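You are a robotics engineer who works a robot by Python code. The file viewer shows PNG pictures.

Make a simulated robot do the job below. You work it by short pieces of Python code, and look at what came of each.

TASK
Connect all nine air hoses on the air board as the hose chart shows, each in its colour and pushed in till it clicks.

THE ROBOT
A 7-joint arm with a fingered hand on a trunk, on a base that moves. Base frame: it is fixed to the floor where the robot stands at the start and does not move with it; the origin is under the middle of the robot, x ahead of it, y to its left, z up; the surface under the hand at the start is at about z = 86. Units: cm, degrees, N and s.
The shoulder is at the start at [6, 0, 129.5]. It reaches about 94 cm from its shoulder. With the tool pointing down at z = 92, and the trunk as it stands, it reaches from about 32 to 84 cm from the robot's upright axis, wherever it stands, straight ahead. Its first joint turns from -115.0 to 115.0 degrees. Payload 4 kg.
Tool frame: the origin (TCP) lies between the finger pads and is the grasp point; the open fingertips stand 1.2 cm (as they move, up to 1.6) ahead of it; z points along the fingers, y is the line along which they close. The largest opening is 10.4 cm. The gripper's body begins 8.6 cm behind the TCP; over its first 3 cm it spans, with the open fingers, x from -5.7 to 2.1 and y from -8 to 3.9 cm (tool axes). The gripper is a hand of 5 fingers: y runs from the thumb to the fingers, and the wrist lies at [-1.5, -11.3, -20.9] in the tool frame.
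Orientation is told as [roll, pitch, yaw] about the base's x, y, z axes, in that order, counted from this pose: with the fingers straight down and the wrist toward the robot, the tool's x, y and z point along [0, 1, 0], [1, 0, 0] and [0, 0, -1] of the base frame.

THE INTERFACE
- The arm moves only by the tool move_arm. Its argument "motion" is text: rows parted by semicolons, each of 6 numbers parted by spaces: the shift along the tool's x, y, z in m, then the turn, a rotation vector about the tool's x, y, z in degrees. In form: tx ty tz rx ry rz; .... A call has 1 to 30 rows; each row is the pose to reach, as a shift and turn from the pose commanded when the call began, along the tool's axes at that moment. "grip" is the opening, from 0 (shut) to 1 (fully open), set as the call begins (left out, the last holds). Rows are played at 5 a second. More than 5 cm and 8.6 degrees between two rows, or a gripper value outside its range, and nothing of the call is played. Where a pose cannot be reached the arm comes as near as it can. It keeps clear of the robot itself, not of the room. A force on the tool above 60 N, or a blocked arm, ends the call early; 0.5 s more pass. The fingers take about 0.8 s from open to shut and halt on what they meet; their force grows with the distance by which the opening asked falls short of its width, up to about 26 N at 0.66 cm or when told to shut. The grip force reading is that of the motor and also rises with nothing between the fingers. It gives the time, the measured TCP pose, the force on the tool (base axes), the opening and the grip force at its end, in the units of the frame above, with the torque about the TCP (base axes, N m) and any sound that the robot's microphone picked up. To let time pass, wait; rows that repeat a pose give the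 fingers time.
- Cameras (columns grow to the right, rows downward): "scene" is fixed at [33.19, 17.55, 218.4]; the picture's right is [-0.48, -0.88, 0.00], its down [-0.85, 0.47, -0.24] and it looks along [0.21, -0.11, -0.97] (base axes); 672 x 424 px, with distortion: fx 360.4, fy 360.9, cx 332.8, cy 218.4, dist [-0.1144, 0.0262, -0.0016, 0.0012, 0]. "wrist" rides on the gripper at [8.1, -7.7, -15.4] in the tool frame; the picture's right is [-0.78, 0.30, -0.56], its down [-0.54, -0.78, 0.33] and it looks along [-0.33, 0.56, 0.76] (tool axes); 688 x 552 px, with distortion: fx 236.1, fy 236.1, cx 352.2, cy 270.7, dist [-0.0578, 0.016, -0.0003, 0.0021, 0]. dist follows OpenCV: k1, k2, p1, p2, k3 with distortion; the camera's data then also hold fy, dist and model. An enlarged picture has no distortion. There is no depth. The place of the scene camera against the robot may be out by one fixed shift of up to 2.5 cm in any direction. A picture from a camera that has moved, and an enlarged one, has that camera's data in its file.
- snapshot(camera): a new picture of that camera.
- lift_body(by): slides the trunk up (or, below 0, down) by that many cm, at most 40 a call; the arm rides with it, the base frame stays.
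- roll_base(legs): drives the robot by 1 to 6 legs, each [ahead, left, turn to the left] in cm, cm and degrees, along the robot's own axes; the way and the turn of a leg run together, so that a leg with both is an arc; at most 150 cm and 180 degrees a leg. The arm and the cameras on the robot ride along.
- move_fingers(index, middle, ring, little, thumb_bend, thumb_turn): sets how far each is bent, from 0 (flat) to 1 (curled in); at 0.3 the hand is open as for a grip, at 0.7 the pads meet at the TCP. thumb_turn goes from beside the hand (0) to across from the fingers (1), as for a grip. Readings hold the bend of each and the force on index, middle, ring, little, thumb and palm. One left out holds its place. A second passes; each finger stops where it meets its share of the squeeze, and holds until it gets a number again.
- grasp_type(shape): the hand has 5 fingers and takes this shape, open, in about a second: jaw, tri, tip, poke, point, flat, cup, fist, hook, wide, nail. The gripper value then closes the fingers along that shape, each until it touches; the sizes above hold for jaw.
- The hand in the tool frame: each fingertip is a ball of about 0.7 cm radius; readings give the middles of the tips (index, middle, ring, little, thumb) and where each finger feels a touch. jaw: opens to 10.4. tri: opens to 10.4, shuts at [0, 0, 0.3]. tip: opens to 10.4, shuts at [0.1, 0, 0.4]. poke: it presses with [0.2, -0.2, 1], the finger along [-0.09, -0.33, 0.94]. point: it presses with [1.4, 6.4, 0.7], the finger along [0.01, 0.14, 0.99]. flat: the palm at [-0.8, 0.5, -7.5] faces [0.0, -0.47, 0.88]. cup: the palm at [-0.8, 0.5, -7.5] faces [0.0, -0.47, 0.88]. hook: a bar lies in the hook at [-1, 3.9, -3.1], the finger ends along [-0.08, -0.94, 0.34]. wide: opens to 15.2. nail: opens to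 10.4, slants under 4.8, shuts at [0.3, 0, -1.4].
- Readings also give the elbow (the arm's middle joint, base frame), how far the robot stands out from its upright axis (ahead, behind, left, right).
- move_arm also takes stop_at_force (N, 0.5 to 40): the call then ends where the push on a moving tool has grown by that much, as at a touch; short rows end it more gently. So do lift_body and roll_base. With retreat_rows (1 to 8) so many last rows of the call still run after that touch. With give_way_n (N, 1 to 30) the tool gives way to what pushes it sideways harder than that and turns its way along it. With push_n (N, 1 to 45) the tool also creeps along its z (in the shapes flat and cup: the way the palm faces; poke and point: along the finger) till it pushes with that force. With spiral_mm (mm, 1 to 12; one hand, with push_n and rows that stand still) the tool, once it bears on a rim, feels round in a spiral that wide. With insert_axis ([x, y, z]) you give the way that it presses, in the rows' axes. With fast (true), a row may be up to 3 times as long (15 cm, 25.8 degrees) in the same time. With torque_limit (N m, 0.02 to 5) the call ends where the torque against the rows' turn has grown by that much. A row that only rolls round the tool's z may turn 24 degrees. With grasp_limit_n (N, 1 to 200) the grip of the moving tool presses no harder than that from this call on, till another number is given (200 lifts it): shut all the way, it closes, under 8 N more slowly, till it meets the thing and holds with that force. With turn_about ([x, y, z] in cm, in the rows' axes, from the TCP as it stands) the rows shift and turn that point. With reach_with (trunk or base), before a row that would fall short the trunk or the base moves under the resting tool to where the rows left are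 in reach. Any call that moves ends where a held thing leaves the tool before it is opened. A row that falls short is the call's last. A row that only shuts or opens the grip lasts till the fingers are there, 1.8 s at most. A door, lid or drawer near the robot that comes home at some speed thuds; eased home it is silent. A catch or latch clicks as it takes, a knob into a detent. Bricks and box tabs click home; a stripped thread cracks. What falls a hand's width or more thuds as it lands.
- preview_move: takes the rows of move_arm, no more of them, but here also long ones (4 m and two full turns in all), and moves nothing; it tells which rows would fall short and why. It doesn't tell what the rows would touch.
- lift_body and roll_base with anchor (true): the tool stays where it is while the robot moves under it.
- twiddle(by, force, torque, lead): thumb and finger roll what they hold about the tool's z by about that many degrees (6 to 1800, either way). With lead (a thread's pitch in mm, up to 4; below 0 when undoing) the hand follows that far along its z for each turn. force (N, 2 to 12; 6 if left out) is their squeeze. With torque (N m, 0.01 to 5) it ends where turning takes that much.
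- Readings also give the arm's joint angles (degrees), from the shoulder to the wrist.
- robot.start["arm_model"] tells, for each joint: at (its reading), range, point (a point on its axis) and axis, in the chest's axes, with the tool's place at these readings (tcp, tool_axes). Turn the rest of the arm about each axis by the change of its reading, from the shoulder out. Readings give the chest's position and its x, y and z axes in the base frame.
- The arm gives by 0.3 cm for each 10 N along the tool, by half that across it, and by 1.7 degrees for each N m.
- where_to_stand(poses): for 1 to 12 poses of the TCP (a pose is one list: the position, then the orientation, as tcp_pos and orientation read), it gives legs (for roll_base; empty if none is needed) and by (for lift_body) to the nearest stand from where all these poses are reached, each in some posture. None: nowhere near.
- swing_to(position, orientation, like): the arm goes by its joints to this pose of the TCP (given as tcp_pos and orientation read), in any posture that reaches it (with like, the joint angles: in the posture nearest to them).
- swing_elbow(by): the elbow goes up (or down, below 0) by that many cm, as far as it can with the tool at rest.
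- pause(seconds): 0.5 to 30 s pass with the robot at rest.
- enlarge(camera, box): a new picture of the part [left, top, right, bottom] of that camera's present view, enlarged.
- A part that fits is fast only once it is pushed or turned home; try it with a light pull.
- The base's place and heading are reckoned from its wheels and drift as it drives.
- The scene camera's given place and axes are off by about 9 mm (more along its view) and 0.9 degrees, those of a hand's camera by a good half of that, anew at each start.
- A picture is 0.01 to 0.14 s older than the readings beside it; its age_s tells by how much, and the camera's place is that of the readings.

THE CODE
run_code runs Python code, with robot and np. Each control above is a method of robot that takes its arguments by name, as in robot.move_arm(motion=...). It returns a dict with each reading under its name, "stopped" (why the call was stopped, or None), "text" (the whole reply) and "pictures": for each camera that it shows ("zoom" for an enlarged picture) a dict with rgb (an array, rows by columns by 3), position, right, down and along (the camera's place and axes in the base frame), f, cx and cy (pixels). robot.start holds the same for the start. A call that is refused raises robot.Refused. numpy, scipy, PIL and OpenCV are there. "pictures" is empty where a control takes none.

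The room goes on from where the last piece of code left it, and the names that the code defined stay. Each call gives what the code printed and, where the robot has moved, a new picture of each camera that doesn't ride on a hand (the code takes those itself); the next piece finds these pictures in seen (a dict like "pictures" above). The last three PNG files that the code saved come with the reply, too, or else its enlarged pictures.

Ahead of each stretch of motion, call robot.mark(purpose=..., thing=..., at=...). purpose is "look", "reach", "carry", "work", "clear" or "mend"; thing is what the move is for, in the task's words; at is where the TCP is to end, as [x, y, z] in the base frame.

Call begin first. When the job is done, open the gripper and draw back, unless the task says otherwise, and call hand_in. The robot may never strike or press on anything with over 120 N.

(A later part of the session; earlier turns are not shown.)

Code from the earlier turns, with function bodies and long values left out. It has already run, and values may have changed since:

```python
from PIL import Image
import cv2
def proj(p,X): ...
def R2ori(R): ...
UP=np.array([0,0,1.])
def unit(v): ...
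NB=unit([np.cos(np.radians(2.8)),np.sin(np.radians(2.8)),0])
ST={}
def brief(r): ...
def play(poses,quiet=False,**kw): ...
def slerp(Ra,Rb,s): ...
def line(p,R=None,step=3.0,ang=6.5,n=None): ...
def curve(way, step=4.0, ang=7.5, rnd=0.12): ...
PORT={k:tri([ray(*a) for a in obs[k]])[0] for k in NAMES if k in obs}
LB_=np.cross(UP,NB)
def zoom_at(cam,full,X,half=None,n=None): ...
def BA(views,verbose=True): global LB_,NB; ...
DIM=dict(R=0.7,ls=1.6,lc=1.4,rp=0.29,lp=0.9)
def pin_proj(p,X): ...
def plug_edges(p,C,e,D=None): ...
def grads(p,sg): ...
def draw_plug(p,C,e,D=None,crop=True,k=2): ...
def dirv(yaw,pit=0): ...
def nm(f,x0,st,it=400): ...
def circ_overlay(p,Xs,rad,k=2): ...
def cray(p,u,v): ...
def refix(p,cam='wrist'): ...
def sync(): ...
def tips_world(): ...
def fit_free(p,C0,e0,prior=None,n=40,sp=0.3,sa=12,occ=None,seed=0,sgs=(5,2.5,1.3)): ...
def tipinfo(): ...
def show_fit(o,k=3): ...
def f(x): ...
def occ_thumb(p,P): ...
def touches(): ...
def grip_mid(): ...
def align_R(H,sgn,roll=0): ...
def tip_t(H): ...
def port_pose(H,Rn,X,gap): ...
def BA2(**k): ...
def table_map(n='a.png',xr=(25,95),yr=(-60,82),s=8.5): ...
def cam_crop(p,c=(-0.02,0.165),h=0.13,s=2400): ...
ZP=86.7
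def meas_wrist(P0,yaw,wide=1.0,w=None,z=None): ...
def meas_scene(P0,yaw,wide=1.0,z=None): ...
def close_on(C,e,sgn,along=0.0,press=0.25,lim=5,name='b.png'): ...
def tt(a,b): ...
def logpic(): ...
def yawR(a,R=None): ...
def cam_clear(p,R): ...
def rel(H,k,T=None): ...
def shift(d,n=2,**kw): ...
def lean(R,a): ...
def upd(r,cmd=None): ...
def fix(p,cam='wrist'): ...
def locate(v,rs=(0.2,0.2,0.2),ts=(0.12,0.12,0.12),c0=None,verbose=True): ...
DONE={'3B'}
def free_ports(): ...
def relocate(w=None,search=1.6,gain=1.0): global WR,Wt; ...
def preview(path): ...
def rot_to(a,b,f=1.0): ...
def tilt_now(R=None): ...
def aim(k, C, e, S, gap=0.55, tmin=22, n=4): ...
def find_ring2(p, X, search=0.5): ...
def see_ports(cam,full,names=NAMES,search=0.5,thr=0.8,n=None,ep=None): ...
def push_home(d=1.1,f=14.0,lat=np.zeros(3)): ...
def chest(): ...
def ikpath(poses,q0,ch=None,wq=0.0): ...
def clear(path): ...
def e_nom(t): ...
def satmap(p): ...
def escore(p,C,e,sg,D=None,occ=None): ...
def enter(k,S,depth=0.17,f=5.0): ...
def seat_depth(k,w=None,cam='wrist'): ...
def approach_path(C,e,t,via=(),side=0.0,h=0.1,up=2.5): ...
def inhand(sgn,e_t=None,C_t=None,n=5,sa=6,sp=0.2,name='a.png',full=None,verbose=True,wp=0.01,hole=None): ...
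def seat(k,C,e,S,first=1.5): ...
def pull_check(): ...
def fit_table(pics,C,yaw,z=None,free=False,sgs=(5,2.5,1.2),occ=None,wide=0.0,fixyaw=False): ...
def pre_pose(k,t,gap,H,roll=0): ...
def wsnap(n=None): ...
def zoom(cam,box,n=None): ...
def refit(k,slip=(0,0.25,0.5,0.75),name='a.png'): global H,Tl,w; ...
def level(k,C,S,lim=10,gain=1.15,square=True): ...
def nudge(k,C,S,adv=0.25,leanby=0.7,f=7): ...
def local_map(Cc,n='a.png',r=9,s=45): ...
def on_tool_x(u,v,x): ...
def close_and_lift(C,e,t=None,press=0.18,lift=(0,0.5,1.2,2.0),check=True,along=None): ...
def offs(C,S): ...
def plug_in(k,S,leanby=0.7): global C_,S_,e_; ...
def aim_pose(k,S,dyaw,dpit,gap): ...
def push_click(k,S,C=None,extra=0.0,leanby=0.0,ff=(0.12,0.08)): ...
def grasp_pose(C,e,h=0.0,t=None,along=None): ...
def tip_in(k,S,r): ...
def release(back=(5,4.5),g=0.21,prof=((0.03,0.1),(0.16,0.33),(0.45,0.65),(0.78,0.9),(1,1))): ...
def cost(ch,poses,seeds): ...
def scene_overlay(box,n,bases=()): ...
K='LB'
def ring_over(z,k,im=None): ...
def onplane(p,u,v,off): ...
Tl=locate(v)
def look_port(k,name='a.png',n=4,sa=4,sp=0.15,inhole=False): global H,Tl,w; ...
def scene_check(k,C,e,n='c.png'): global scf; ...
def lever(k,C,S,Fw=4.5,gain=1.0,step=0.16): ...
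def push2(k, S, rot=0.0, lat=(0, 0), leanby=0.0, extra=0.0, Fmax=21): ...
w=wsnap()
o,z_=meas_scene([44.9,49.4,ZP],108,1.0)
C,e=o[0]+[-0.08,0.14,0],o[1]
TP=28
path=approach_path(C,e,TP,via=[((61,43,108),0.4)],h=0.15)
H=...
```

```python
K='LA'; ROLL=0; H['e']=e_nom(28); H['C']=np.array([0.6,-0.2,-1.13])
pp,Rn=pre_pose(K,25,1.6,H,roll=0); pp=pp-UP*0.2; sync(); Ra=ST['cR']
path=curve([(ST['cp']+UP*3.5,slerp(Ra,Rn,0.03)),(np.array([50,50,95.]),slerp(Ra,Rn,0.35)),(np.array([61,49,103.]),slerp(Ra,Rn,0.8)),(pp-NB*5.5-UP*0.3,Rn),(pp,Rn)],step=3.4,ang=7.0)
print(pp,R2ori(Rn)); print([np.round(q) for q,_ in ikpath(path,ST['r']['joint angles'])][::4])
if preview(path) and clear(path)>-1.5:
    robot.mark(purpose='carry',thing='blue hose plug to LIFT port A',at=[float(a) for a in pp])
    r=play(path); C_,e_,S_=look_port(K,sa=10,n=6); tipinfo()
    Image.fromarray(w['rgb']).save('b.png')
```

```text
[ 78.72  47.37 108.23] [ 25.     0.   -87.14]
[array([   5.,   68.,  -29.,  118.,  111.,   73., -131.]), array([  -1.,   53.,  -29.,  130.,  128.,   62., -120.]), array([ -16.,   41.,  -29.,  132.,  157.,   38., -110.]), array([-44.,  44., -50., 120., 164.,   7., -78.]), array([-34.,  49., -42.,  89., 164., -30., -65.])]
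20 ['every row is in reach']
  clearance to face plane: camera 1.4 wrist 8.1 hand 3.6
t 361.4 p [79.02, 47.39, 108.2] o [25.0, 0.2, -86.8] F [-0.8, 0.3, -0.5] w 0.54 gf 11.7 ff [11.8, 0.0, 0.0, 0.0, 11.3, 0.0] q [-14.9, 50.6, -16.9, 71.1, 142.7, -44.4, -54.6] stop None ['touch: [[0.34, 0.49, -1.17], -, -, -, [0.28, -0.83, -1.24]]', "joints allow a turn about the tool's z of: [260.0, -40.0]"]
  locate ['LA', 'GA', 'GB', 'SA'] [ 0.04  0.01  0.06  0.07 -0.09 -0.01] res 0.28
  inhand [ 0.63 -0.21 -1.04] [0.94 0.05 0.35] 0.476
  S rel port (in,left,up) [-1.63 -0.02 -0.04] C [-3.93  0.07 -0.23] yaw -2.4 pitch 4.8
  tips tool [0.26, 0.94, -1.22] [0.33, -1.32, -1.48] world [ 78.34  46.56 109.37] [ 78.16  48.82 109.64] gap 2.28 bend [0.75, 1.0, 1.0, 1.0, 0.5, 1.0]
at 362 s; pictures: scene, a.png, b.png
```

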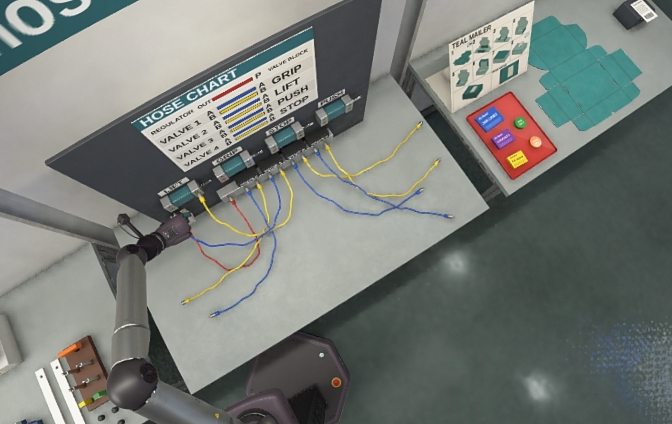

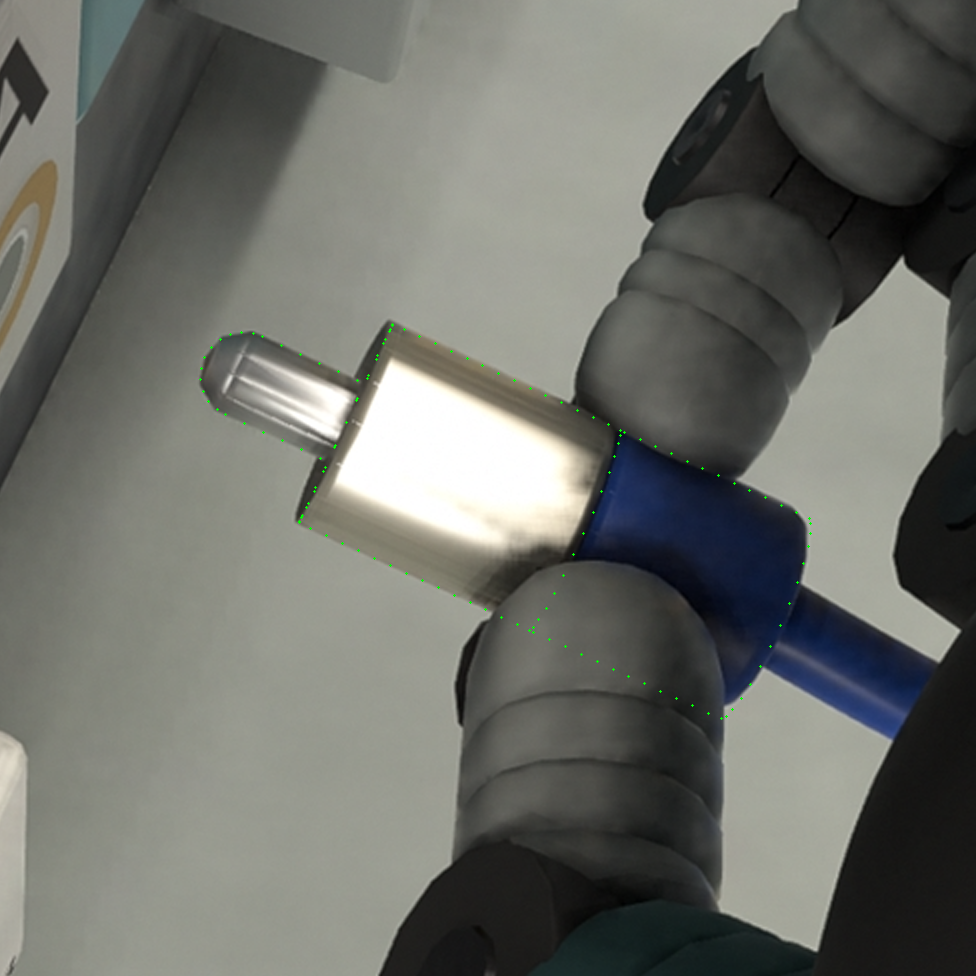

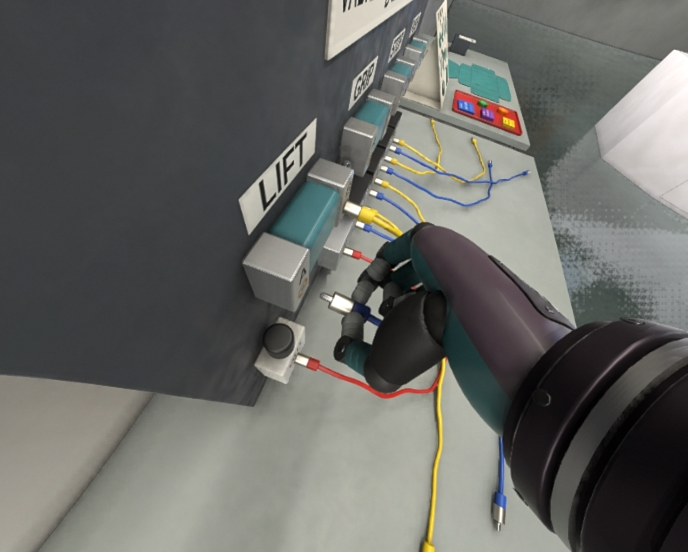

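```python
p,R,Q=aim_pose(K,S_,1.5,4.3,-0.72); print(tilt_now(R)); clear([(p,R)])
p,R,Q=aim_pose(K,S_,1.5,4.3,0.65); sync()
robot.mark(purpose='work',thing='push blue plug into LIFT port A',at=[float(a) for a in p+NB*1.4])
r=play(line(p,R,n=3)); C_,e_,S_=look_port(K)
if np.linalg.norm((S_-PORT[K])-NB*((S_-PORT[K])@NB))<0.3 and offs(C_,S_)<0.2 and H['s']>0.33:
    r=enter(K,S_); C_,e_,S_=look_port(K,inhole=True); tip_in(K,S_,r)
```

```text
20.790254383645053
  clearance to face plane: camera -1.8 wrist 5.1 hand 1.2
t 362.9 p [79.93, 47.33, 108.42] o [21.1, 0.4, -85.4] F [-0.3, -0.4, -0.6] w 0.54 gf 12.1 ff [11.6, 0.0, 0.1, 0.0, 11.2, 0.1] q [-10.5, 52.1, -10.6, 65.4, 141.6, -50.2, -60.3] stop None ['touch: [[0.3, 0.47, -1.18], -, -, -, [0.34, -0.83, -1.28]]', "joints allow a turn about the tool's z of: [60.0, -200.0]"]
  locate ['LA'] [ 0.   -0.   -0.   -0.03 -0.01  0.  ] res 0.02
  inhand [ 0.67 -0.25 -1.1 ] [0.92 0.08 0.39] 0.482
  S rel port (in,left,up) [-0.65 -0.08  0.  ] C [-2.96  0.01  0.08] yaw -2.4 pitch -1.9
t 364.8 p [80.48, 47.45, 108.52] o [21.2, 0.4, -85.4] F [-2.3, 0.2, 0.8] w 0.52 gf 21.7 ff [19.6, 0.0, 0.0, 0.1, 19.6, 0.1] q [-10.1, 52.9, -10.1, 63.7, 141.6, -50.9, -60.8] stop stopped in row 5: the force on the tool changed by as much as was asked; the commanded pose now lies on the row's line, as far along as the tool got ['touch: [[0.29, 0.47, -1.0], -, -, -, [0.32, -0.85, -1.05]]', "joints allow a turn about the tool's z of: [60.0, -200.0]", "stopped in row 5: the force on the tool changed by as much as was asked; the commanded pose now lies on the row's line, as far along as the tool got"]
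  (no ring seen; last correction kept)
  inhand [ 0.48 -0.14 -0.95] [0.93 0.05 0.35] 0.417
  S rel port (in,left,up) [-0.26  0.08 -0.02] C [-2.58  0.12 -0.03] yaw -0.8 pitch 0.3
  tip in: False
at 365 s; pictures: scene, a.png
```

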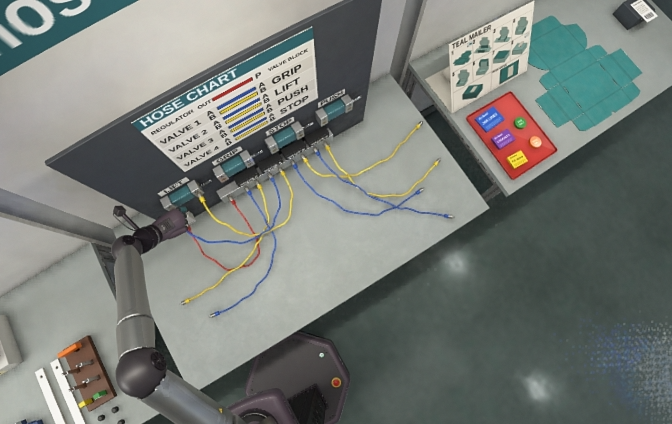

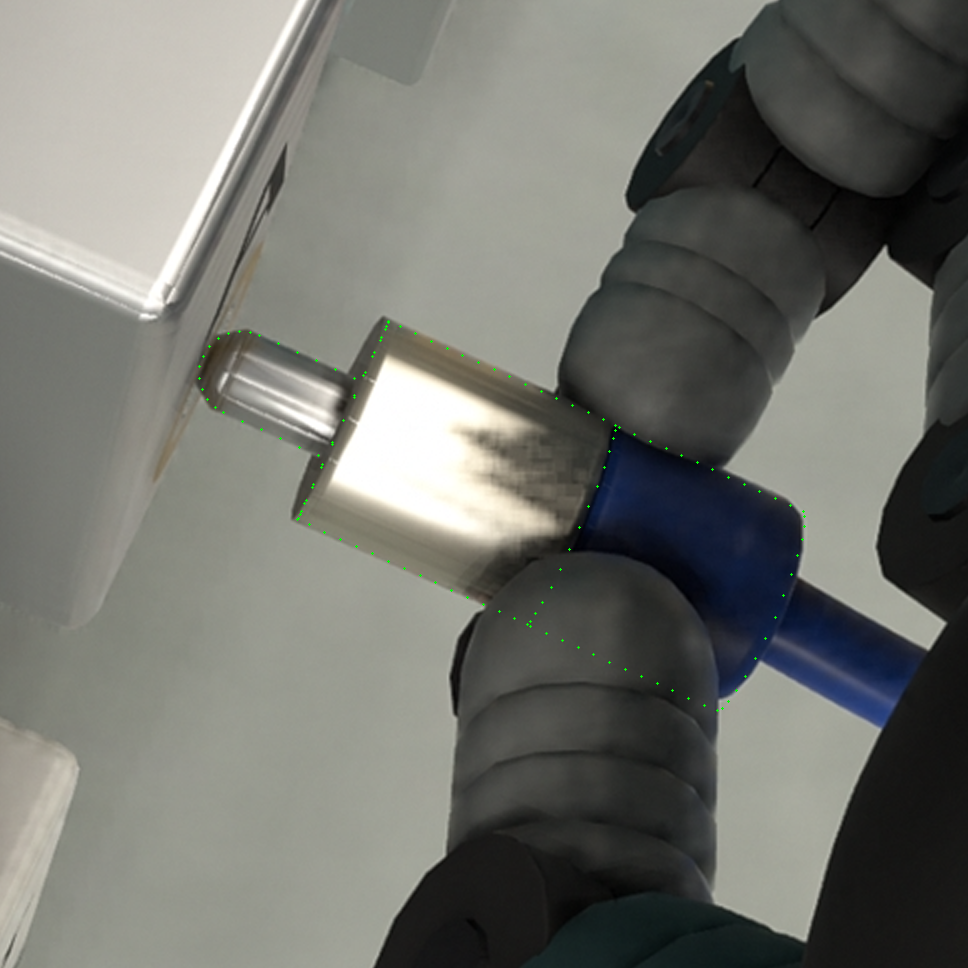

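```python
scf=robot.snapshot(camera='scene')['pictures']['scene']
z=fix(zoom_at('scene',fix(scf,'scene'),PORT[K]-NB*0.5,half=40),'scene')
u,v_=proj(z,PORT[K]); im0=z['rgb']; 
def crop(im,k=6,h=55): return cv2.resize(cv2.getRectSubPix(im,(2*h,2*h),(float(u),float(v_))),None,fx=k,fy=k,interpolation=cv2.INTER_CUBIC)
Image.fromarray(np.hstack([crop(im0),crop(ring_over(z,K,draw_plug(z,C_,e_,crop=False,k=1)))])).save('a.png')
z=fix(zoom_at('wrist',fix(w),PORT[K]-NB*0.8,half=30)); Image.fromarray(ring_over(z,K)).save('b.png')
tipinfo(); print(grip_mid(),ST['r']['ft_torque'],ST['r']['contact_force'])
Hf=inhand(1,H['e'],H['C'],full=w,name='c.png',n=10,sa=5,sp=0.2,verbose=True,wp=0.003); rel(Hf,K,Tl)
```

```text
tips tool [0.26, 0.94, -1.22] [0.3, -1.29, -1.51] world [ 79.92  46.67 109.72] [ 79.67  48.88 110.02] gap 2.25 bend [0.75, 1.0, 1.0, 1.0, 0.5, 1.0]
[ 0.29 -0.18 -1.19] [-0.01, -0.02, 0.02] [-2.3, 0.2, 0.8]
  C [ 80.17  47.79 109.62] yaw 5.4 pitch 7.0 score 0.484 tool [ 0.54 -0.16 -1.  ] [ 0.97 -0.01  0.24]
  S rel port (in,left,up) [-0.25  0.24  0.31] C [-2.54  0.14  0.03] yaw 2.6 pitch 7.0
at 365 s; pictures: a.png, b.png, c.png
```

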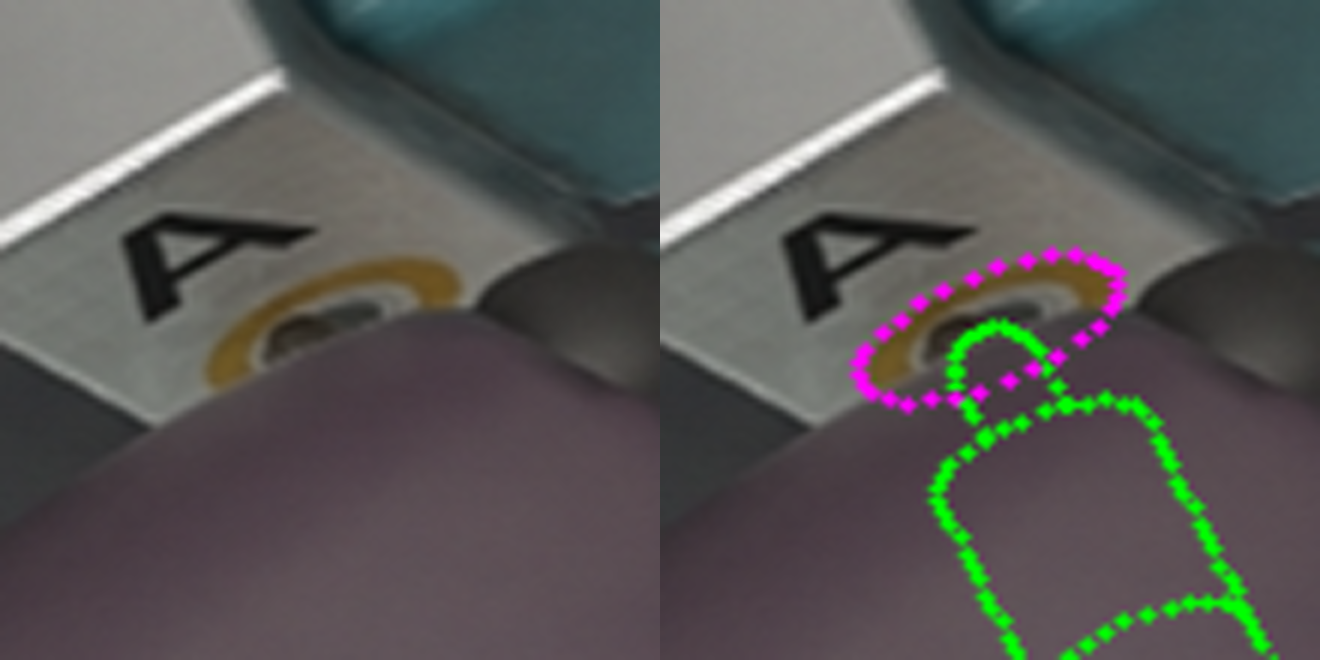

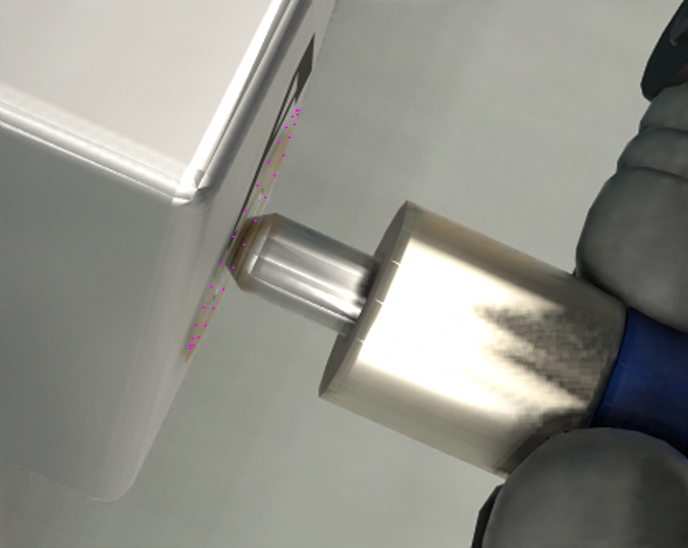

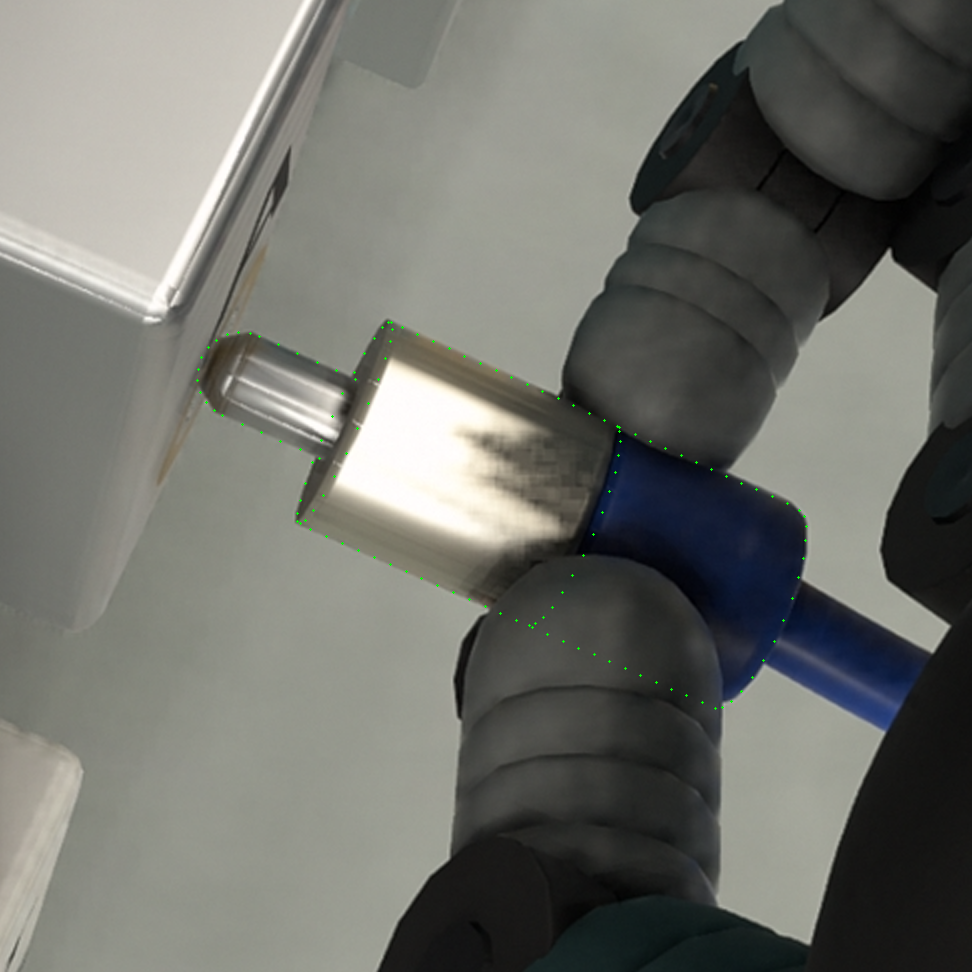

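```python
H=Hf; C_,e_,S_=rel(H,K,Tl); sync(); d=PORT[K]-S_; a=d@NB; lat=d-NB*a; p0=ST['cp'].copy(); R=ST['cR']
robot.mark(purpose='mend',thing='blue plug tip missed LIFT port A',at=[float(x) for x in p0+lat+NB*0.5])
r=play([(p0-NB*0.22+lat*0.3,R),(p0-NB*0.22+lat,R),(p0-NB*0.05+lat,R),(p0+NB*0.13+lat,R),(p0+NB*0.3+lat,R),(p0+NB*(a+0.17)+lat,R)],stop_at_force=5)
C_,e_,S_=look_port(K,inhole=False); tip_in(K,S_,r)
```

```text
S rel port (in,left,up) [-0.25  0.24  0.31] C [-2.54  0.14  0.03] yaw 2.6 pitch 7.0
t 366.7 p [80.72, 47.29, 108.09] o [20.9, 0.4, -85.5] F [-5.7, -0.9, -0.7] w 0.53 gf 25.8 ff [23.0, 0.0, 0.1, 0.0, 22.4, 0.0] q [-9.7, 53.9, -9.8, 62.5, 141.6, -51.3, -61.0] stop None ['touch: [[0.24, 0.46, -1.05], -, -, -, [0.23, -0.81, -1.02]]', "joints allow a turn about the tool's z of: [50.0, -200.0]"]
  (no ring seen; last correction kept)
  inhand [ 0.56 -0.19 -1.07] [0.97 0.   0.25] 0.425
  S rel port (in,left,up) [ 0.04  0.06 -0.11] C [-2.26 -0.01 -0.37] yaw 1.7 pitch 6.2
  tip in: True
at 367 s; pictures: scene, a.png
```

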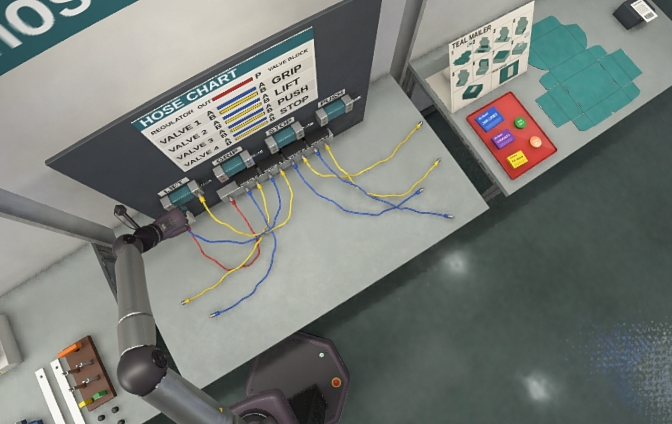

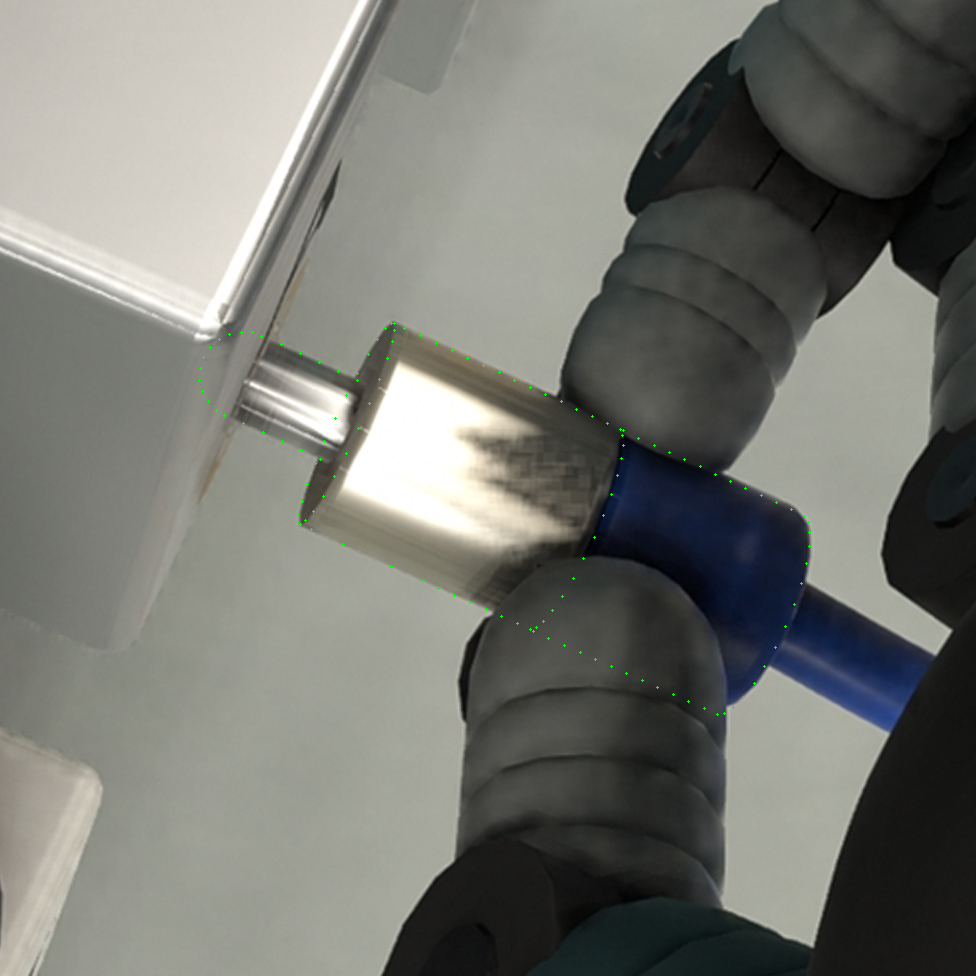

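```python
robot.mark(purpose='work',thing='push blue plug into LIFT port A',at=[float(a) for a in ST['p']+NB*0.9+UP*0.25])
ok=push2(K,S_,rot=1.5,lat=(0.1,0.22),leanby=0.5); print('snap',ok)
if ok: r=pull_check()
```

```text
t 368.8 p [81.6, 47.33, 108.28] o [19.7, 0.3, -85.9] F [-16.0, -1.1, 0.0] w 0.49 gf 26.5 ff [26.5, 0.0, 0.0, 0.0, 26.2, 0.0] q [-8.8, 56.3, -8.5, 57.3, 142.3, -54.8, -63.4] stop None ['touch: [[0.08, 0.49, -1.01], -, -, -, [0.04, -0.7, -1.19]]', "joints allow a turn about the tool's z of: [40.0, -190.0]"]
  clearance to face plane: camera -2.7 wrist 4.1 hand 0.7
  tips tool [0.43, 1.05, -1.33] [-0.11, -1.15, -1.58] world [ 81.32  46.38 109.73] [ 80.57  48.53 109.79] gap 2.28 bend [0.74, 1.0, 1.0, 1.0, 0.5, 1.0]
snap False
at 369 s; pictures: scene, b.png
```

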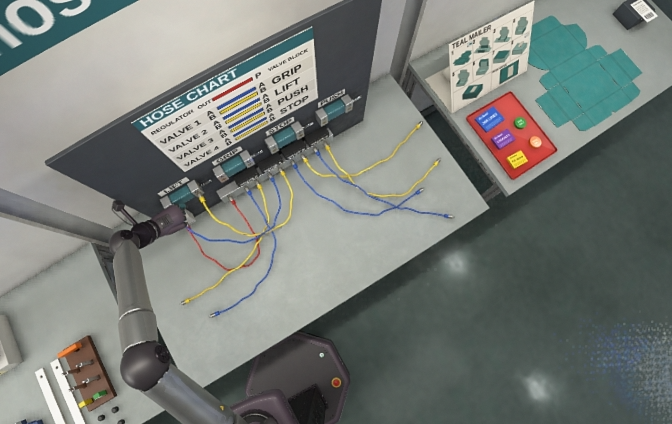

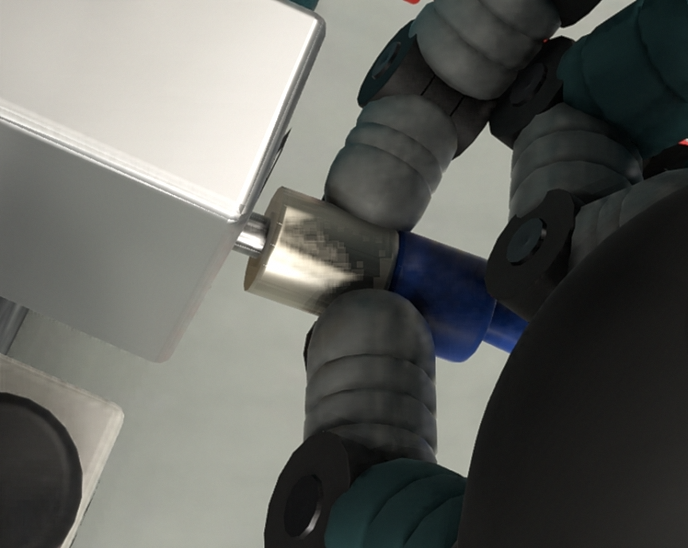

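```python
def refit(k,slip=(0,0.25,0.5,0.75),name='a.png'):
    global H,w,Tl
    w=wsnap(); near=sorted(free_ports(),key=lambda j:np.linalg.norm(PORT[j]-PORT[k]))[:4]
    v=see_ports('wrist',w,names=near,thr=0.6,search=0.4)
    if v['obs']: Tl=locate(v)
    hole=Tl[0].T@(PORT[k]-Tl[1]); best=None
    for s_ in slip:
        h=inhand(1,H['e'],H['C']-H['e']*s_,full=w,name=None,n=3,sa=7,sp=0.12,verbose=False,hole=hole)
        print('   ',s_,h['C'],h['e'],round(h['s'],3))
        if best is None or h['s']>best['s']: best=h
    H=best; Image.fromarray(draw_plug(H['z'],H['Cw'],H['ew'])).save(name); print('  inhand',H['C'],H['e'],round(H['s'],3)); return rel(H,k,Tl)
C_,e_,S_=refit(K); print(ST['r']['ft_torque'],ST['r']['contact_force']); print('pinch rel',np.array([NB,LB_,UP])@(Tl[0]@(ST['p']+ST['R']@grip_mid())+Tl[1]-PORT[K]))
```

```text
0 [-0.11 -0.05 -1.19] [ 0.96 -0.1   0.25] 0.35
    0.25 [-0.11 -0.05 -1.19] [ 0.96 -0.1   0.25] 0.349
    0.5 [-0.11 -0.05 -1.19] [ 0.96 -0.1   0.25] 0.351
    0.75 [-0.11 -0.05 -1.19] [ 0.96 -0.1   0.25] 0.348
  inhand [-0.11 -0.05 -1.19] [ 0.96 -0.1   0.25] 0.351
  S rel port (in,left,up) [0.34 0.05 0.03] C [-1.95 -0.24 -0.17] yaw 7.1 pitch 5.0
[-0.02, -0.16, -0.02] [-16.0, -1.1, 0.0]
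pinch rel [-1.77 -0.21 -0.01]
at 369 s; pictures: a.png
```

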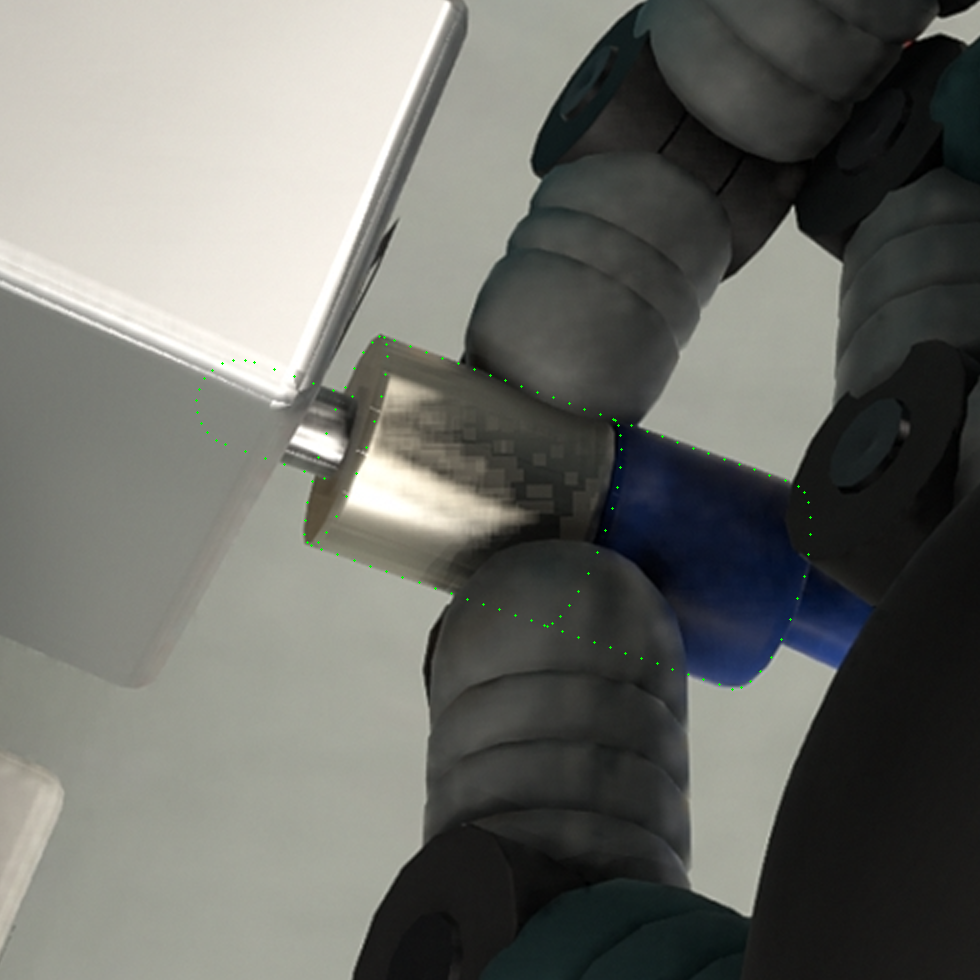

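```python
def nudge(k,C,S,adv=0.25,leanby=0.7,f=7):
    off=C-S; lat=-(off-NB*(off@NB)); p0=ST['cp'].copy(); Ra=ST['cR'].copy(); piv=grip_mid(); pw=p0+Ra@piv; ps=[]
    for a,b in((0.5,0),(1,0.15),(1,0.55),(1,1)):
        R=lean(Ra,leanby*a); ps.append((pw+lat*a+NB*adv*b-R@piv,R))
    r=play(ps,stop_at_force=f); snap='snap' in r['text']
    w=wsnap(); zoom_at('wrist',fix(w),PORT[k]-NB*1.5,n='b.png'); clear([(ST['p'],ST['R'])])
    return snap
ok=nudge(K,C_,S_,adv=0.3); print('snap',ok)
if ok: r=pull_check()
```

```text
t 370.3 p [82.19, 47.5, 108.49] o [20.2, 0.3, -85.7] F [-12.4, -2.8, -2.7] w 0.49 gf 25.6 ff [27.8, 0.1, 0.0, 0.0, 24.8, 0.0] q [-8.7, 56.7, -8.3, 56.4, 142.2, -54.9, -63.4] stop None ['touch: [[0.19, 0.5, -1.01], -, -, -, [-0.01, -0.74, -1.14]]', "joints allow a turn about the tool's z of: [40.0, -190.0]", 'heard: snap']
  clearance to face plane: camera -3.1 wrist 3.8 hand 0.2
snap True
t 371.2 p [81.95, 47.47, 108.53] o [20.4, 0.4, -85.5] F [6.3, -4.2, -4.5] w 0.43 gf 25.9 ff [25.2, 0.0, 0.0, 0.0, 22.2, 0.0] q [-8.9, 55.3, -8.3, 58.7, 141.7, -53.8, -62.6] stop None ['touch: [[0.43, 0.51, -0.88], -, -, -, [0.09, -0.83, -1.16]]', "joints allow a turn about the tool's z of: [50.0, -190.0]"]
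at 371 s; pictures: scene, b.png
```

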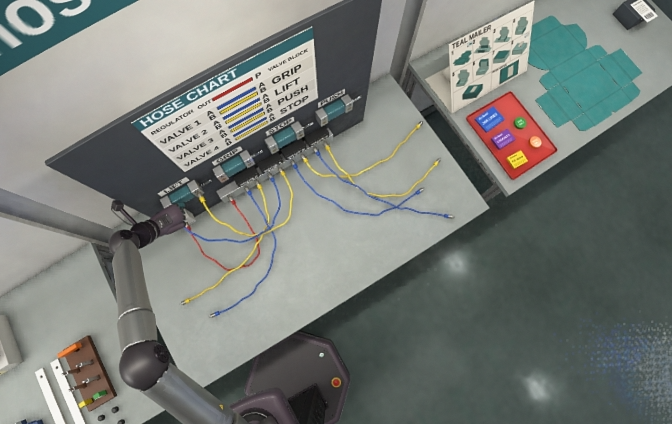

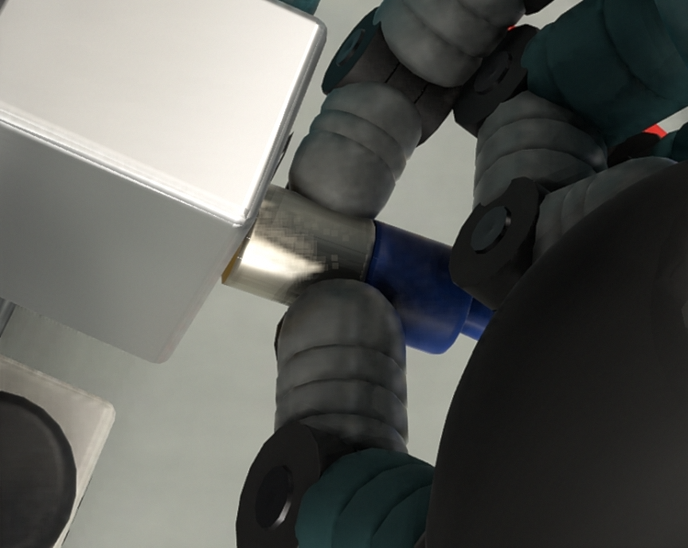

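```python
DONE.add(K)
robot.mark(purpose='clear',thing='blue plug in LIFT port A',at=[float(a) for a in ST['p']-NB*7+UP*4])
r=release(back=(7,4.0),prof=((0.03,0.1),(0.13,0.33),(0.36,0.65),(0.62,0.88),(0.85,0.98),(1,1))); scf=table_map()
Image.fromarray(seat_depth(K,cam='scene')).save('b.png')
o,z_=meas_scene([49.8,55.7,ZP],87,1.0); print(o); Image.fromarray(draw_plug(z_,*o[:2],k=1)).save('c.png')
```

```text
t 373.3 p [74.93, 47.22, 112.67] o [20.6, 0.4, -85.3] F [0.0, 0.1, 0.0] w 2.22 gf 0.1 ff [0.0, 0.1, 0.0, 0.1, 0.0, 0.0] q [-11.7, 41.5, -10.6, 76.9, 139.8, -50.1, -59.6] stop None ["joints allow a turn about the tool's z of: [260.0, -240.0]"]
  LA scene gap 0.12 side -0.05 score 0.59
(array([49.44, 55.79, 86.7 ]), array([0.1 , 0.99, 0.  ]), np.float64(84.18187322278717), np.float64(0.5513661769263085))
at 373 s; pictures: scene, a.png, b.png, c.png
```

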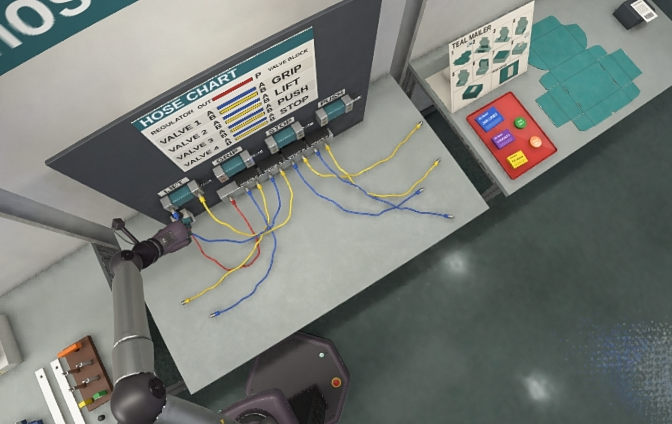

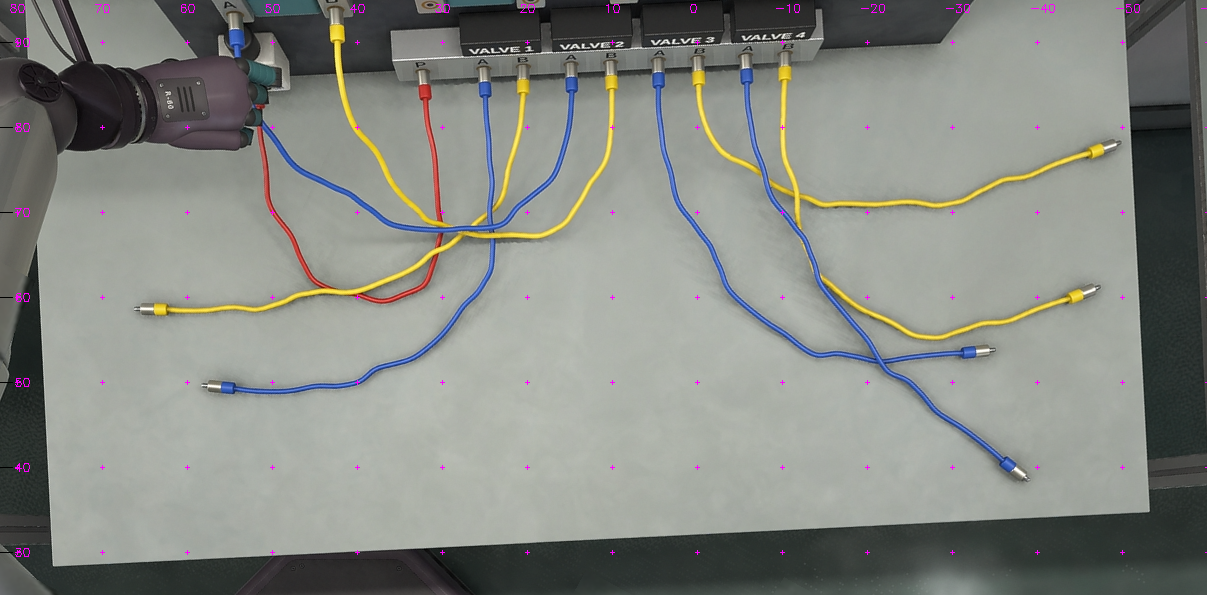

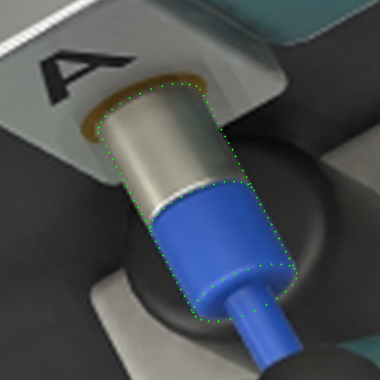

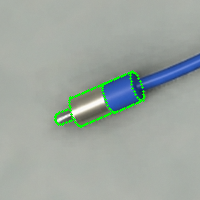

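```python
def pick(C,e,via,thing,h=0.15,side=0.0,g=0.21,press=0.25):
    global H
    path=approach_path(C,e,TP,via=via,h=h,side=side)
    if not preview(path): return False
    robot.mark(purpose='reach',thing=thing,at=[float(a) for a in path[-1][0]])
    r=play(path,grip=g); err=np.linalg.norm(ST['p']-path[-1][0]); print('err',err)
    if r['stopped'] is None and err<0.6 and abs(r['contact_force'][2])<4.5:
        r=close_and_lift(C,e,t=TP,press=press,lift=None,check=True)
        r=play([(ST['cp'],ST['cR'])]*2,grip=0.0,grasp_limit_n=200); tipinfo(); H=inhand(1,e_nom(TP)); return True
    return False
C,e=o[0]+[0.02,0.24,0],o[1]; TP=32; ROLL=0
pick(C,e,[((61,51,107),0.4)],'free end of the blue hose from valve 1 port A')
```

```text
14 ['every row is in reach']
t 376.9 p [50.05, 56.16, 85.61] o [31.9, -0.2, -6.3] F [0.1, -0.5, 0.5] w 2.21 gf 0.1 ff [0.0, 0.0, 0.1, 0.1, 0.0, 0.1] q [-32.5, 85.2, -44.4, 123.3, 151.2, 84.5, -95.9] stop None ["joints allow a turn about the tool's z of: [70.0, -90.0]"]
err 0.17119754791343064
  seen [49.45 56.04 86.7 ] 84.0 0.54 expected [49.46 56.03 86.7 ] 84.2
t 378.6 p [49.99, 55.93, 85.32] o [31.9, -0.3, -5.8] F [0.2, -0.8, 4.1] w 0.89 gf 6.2 ff [10.4, 0.1, 0.0, 0.0, 7.8, 0.0] q [-31.9, 85.7, -44.7, 122.7, 150.7, 85.1, -96.2] stop None ['mean force: [0.18, 0.71, 4.31]', 'touch: [[0.19, 0.76, -1.14], -, -, -, [0.32, -0.78, -1.4]]', "joints allow a turn about the tool's z of: [70.0, -90.0]"]
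  tips tool [0.41, 1.02, -1.39] [0.23, -1.35, -1.47] world [50.58 55.51 86.72] [48.2  55.55 86.68] gap 2.38 bend [0.75, 0.99, 1.0, 1.0, 0.5, 1.0]
t 379.3 p [49.97, 55.96, 85.3] o [31.9, -0.2, -5.8] F [-0.7, 0.8, 3.4] w 0.77 gf 25.8 ff [25.1, 0.0, 0.0, 0.0, 24.0, 0.1] q [-31.9, 85.7, -44.7, 122.7, 150.7, 85.1, -96.2] stop None ['mean force: [0.05, 0.17, 3.33]', 'touch: [[0.37, 0.6, -1.26], -, -, -, [0.38, -0.78, -1.48]]', "joints allow a turn about the tool's z of: [70.0, -90.0]"]
  tips tool [0.39, 0.83, -1.39] [0.25, -1.31, -1.65] world [50.37 55.55 86.69] [48.22 55.5  86.83] gap 2.16 bend [0.75, 1.0, 1.0, 1.0, 0.5, 1.0]
  C [49.33 55.78 86.89] yaw 87.6 pitch -0.6 score 0.390 tool [ 0.4  -0.19 -1.43] [ 0.84 -0.06  0.54]
at 379 s; pictures: scene, c.png, a.png
```

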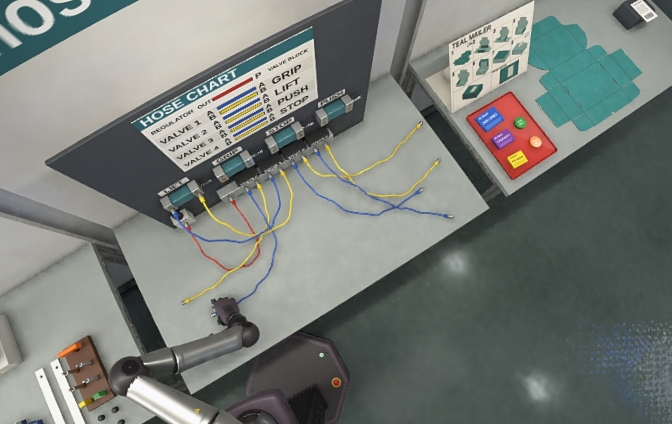

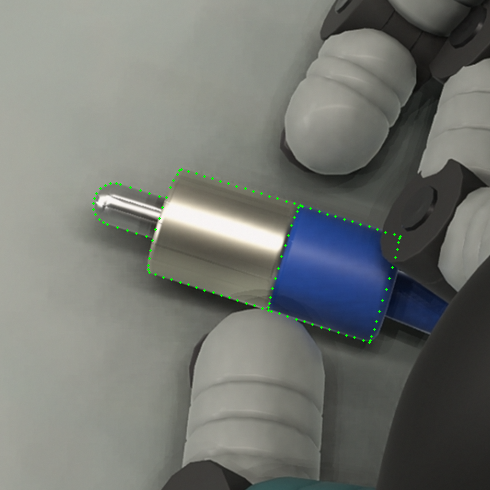

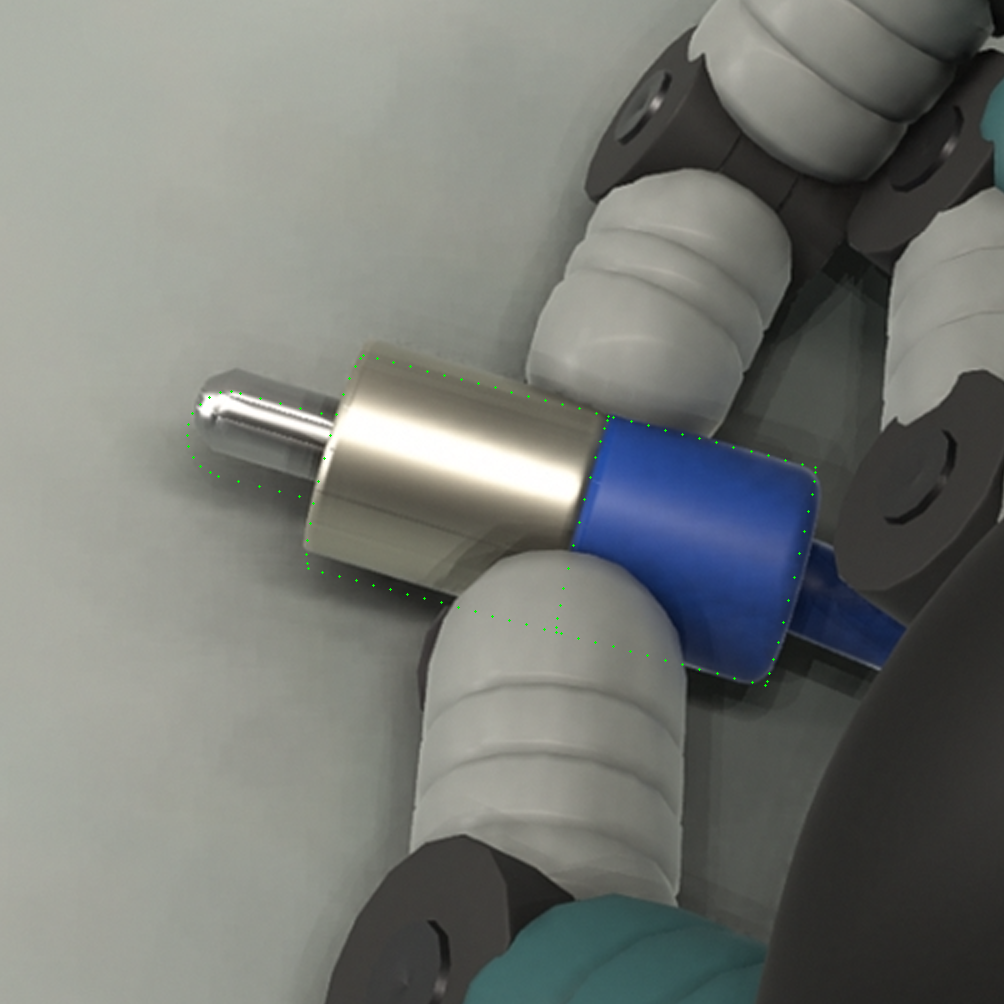

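```python
def scene_tip(k,C,e,S,n='c.png'):
    # resolve the wrist camera's depth ambiguity of the tip with the scene camera
    global scf
    scf=robot.snapshot(camera='scene')['pictures']['scene']
    z=fix(zoom_at('scene',fix(scf,'scene'),S,half=40),'scene'); los=unit(S-H['z']['position']); L=DIM['ls']+DIM['lp']-DIM['rp']
    def occ(p,P): return np.clip(((P-Cq)@eq-(DIM['ls']+0.15))/0.1,0,1)
    ds=np.arange(-0.5,0.51,0.05); sc=[]
    for d in ds:
        Sq=S-los*d; eq=unit(Sq-C); Cq=Sq-eq*L; sc.append(escore(z,Cq,eq,1.2,occ=occ))
    sc=np.array(sc); d=ds[sc.argmax()]; print('  scene tip shift %.2f'%d,np.round(sc*100).astype(int))
    u,v_=proj(z,S); crop=lambda im: cv2.resize(cv2.getRectSubPix(im,(80,80),(float(u),float(v_))),None,fx=6,fy=6,interpolation=cv2.INTER_CUBIC)
    def over(Cc,ee):
        im=crop(z['rgb']).copy(); uv,_,W,P=plug_edges(z,Cc,ee)
        for q in uv[W>0.5]: cv2.circle(im,(int((q[0]-u+40)*6-.5),int((q[1]-v_+40)*6-.5)),1,(0,255,0),-1)
        return im
    Sq=S-los*d; eq=unit(Sq-C); Image.fromarray(np.hstack([over(C,e),over(Sq-eq*L,eq)])).save(n); return Sq-eq*L,eq,Sq
K='GA'; H['e']=e_nom(32); H['C']=np.array([0.4,-0.17,-1.35])
pp,Rn=pre_pose(K,25,1.7,H,roll=0); pp=pp-UP*0.3; sync(); Ra=ST['cR']
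path=curve([(ST['cp']+UP*3.5,slerp(Ra,Rn,0.03)),(np.array([52,51,95.]),slerp(Ra,Rn,0.35)),(np.array([57,35,104.]),slerp(Ra,Rn,0.8)),(np.array([67,28.5,108.5]),Rn),(pp-NB*4,Rn),(pp,Rn)],step=3.6,ang=7.0)
print(pp,R2ori(Rn)); print([np.round(q) for q,_ in ikpath(path,ST['r']['joint angles'])][::4])
if preview(path) and clear(path)>-1.5:
    robot.mark(purpose='carry',thing='blue hose plug to GRIP port A',at=[float(a) for a in pp])
    r=play(path); C_,e_,S_=look_port(K,sa=10,n=8); tipinfo(); Cs,es,Ss=scene_tip(K,C_,e_,S_)
    Image.fromarray(w['rgb']).save('b.png')
```

```text
[ 79.85  28.48 108.18] [ 25.     0.   -87.14]
[array([-33.,  84., -46., 124., 150.,  84., -95.]), array([-38.,  68., -53., 133., 150.,  65., -80.]), array([-35.,  54., -61., 128., 139.,  36., -62.]), array([ -8.,  37., -33., 107., 129.,  -8., -55.]), array([  5.,  49., -15.,  74., 143., -31., -69.])]
19 ['every row is in reach']
  clearance to face plane: camera 1.2 wrist 8.0 hand 3.4
t 384.3 p [80.24, 27.7, 108.01] o [24.8, -0.1, -87.6] F [-0.1, -0.5, 0.2] w 0.58 gf 11.6 ff [11.4, 0.1, 0.0, 0.0, 11.3, 0.0] q [11.9, 54.3, -3.6, 62.6, 135.0, -38.7, -67.4] stop None ['touch: [[0.4, 0.47, -1.15], -, -, -, [0.29, -0.84, -1.3]]', "joints allow a turn about the tool's z of: [50.0, -160.0]"]
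  locate ['GA', 'GB', 'SA', 'SB'] [-0.07 -0.   -0.01  0.01 -0.15  0.01] res 0.19
  inhand [ 0.4  -0.22 -1.16] [0.94 0.1  0.34] 0.467
  S rel port (in,left,up) [-1.65 -0.81 -0.15] C [-3.94 -0.56 -0.36] yaw -6.1 pitch 5.1
  tips tool [0.41, 0.86, -1.29] [0.44, -1.26, -1.45] world [ 79.72  27.15 109.34] [ 79.58  29.27 109.5 ] gap 2.13 bend [0.75, 1.0, 1.0, 1.0, 0.5, 1.0]
  scene tip shift 0.20 [ 0  0  0  0  0  0  1  2  3  4  6  7  9 10 10  9  8  7  6  5  4]
at 384 s; pictures: scene, a.png, c.png, b.png
```

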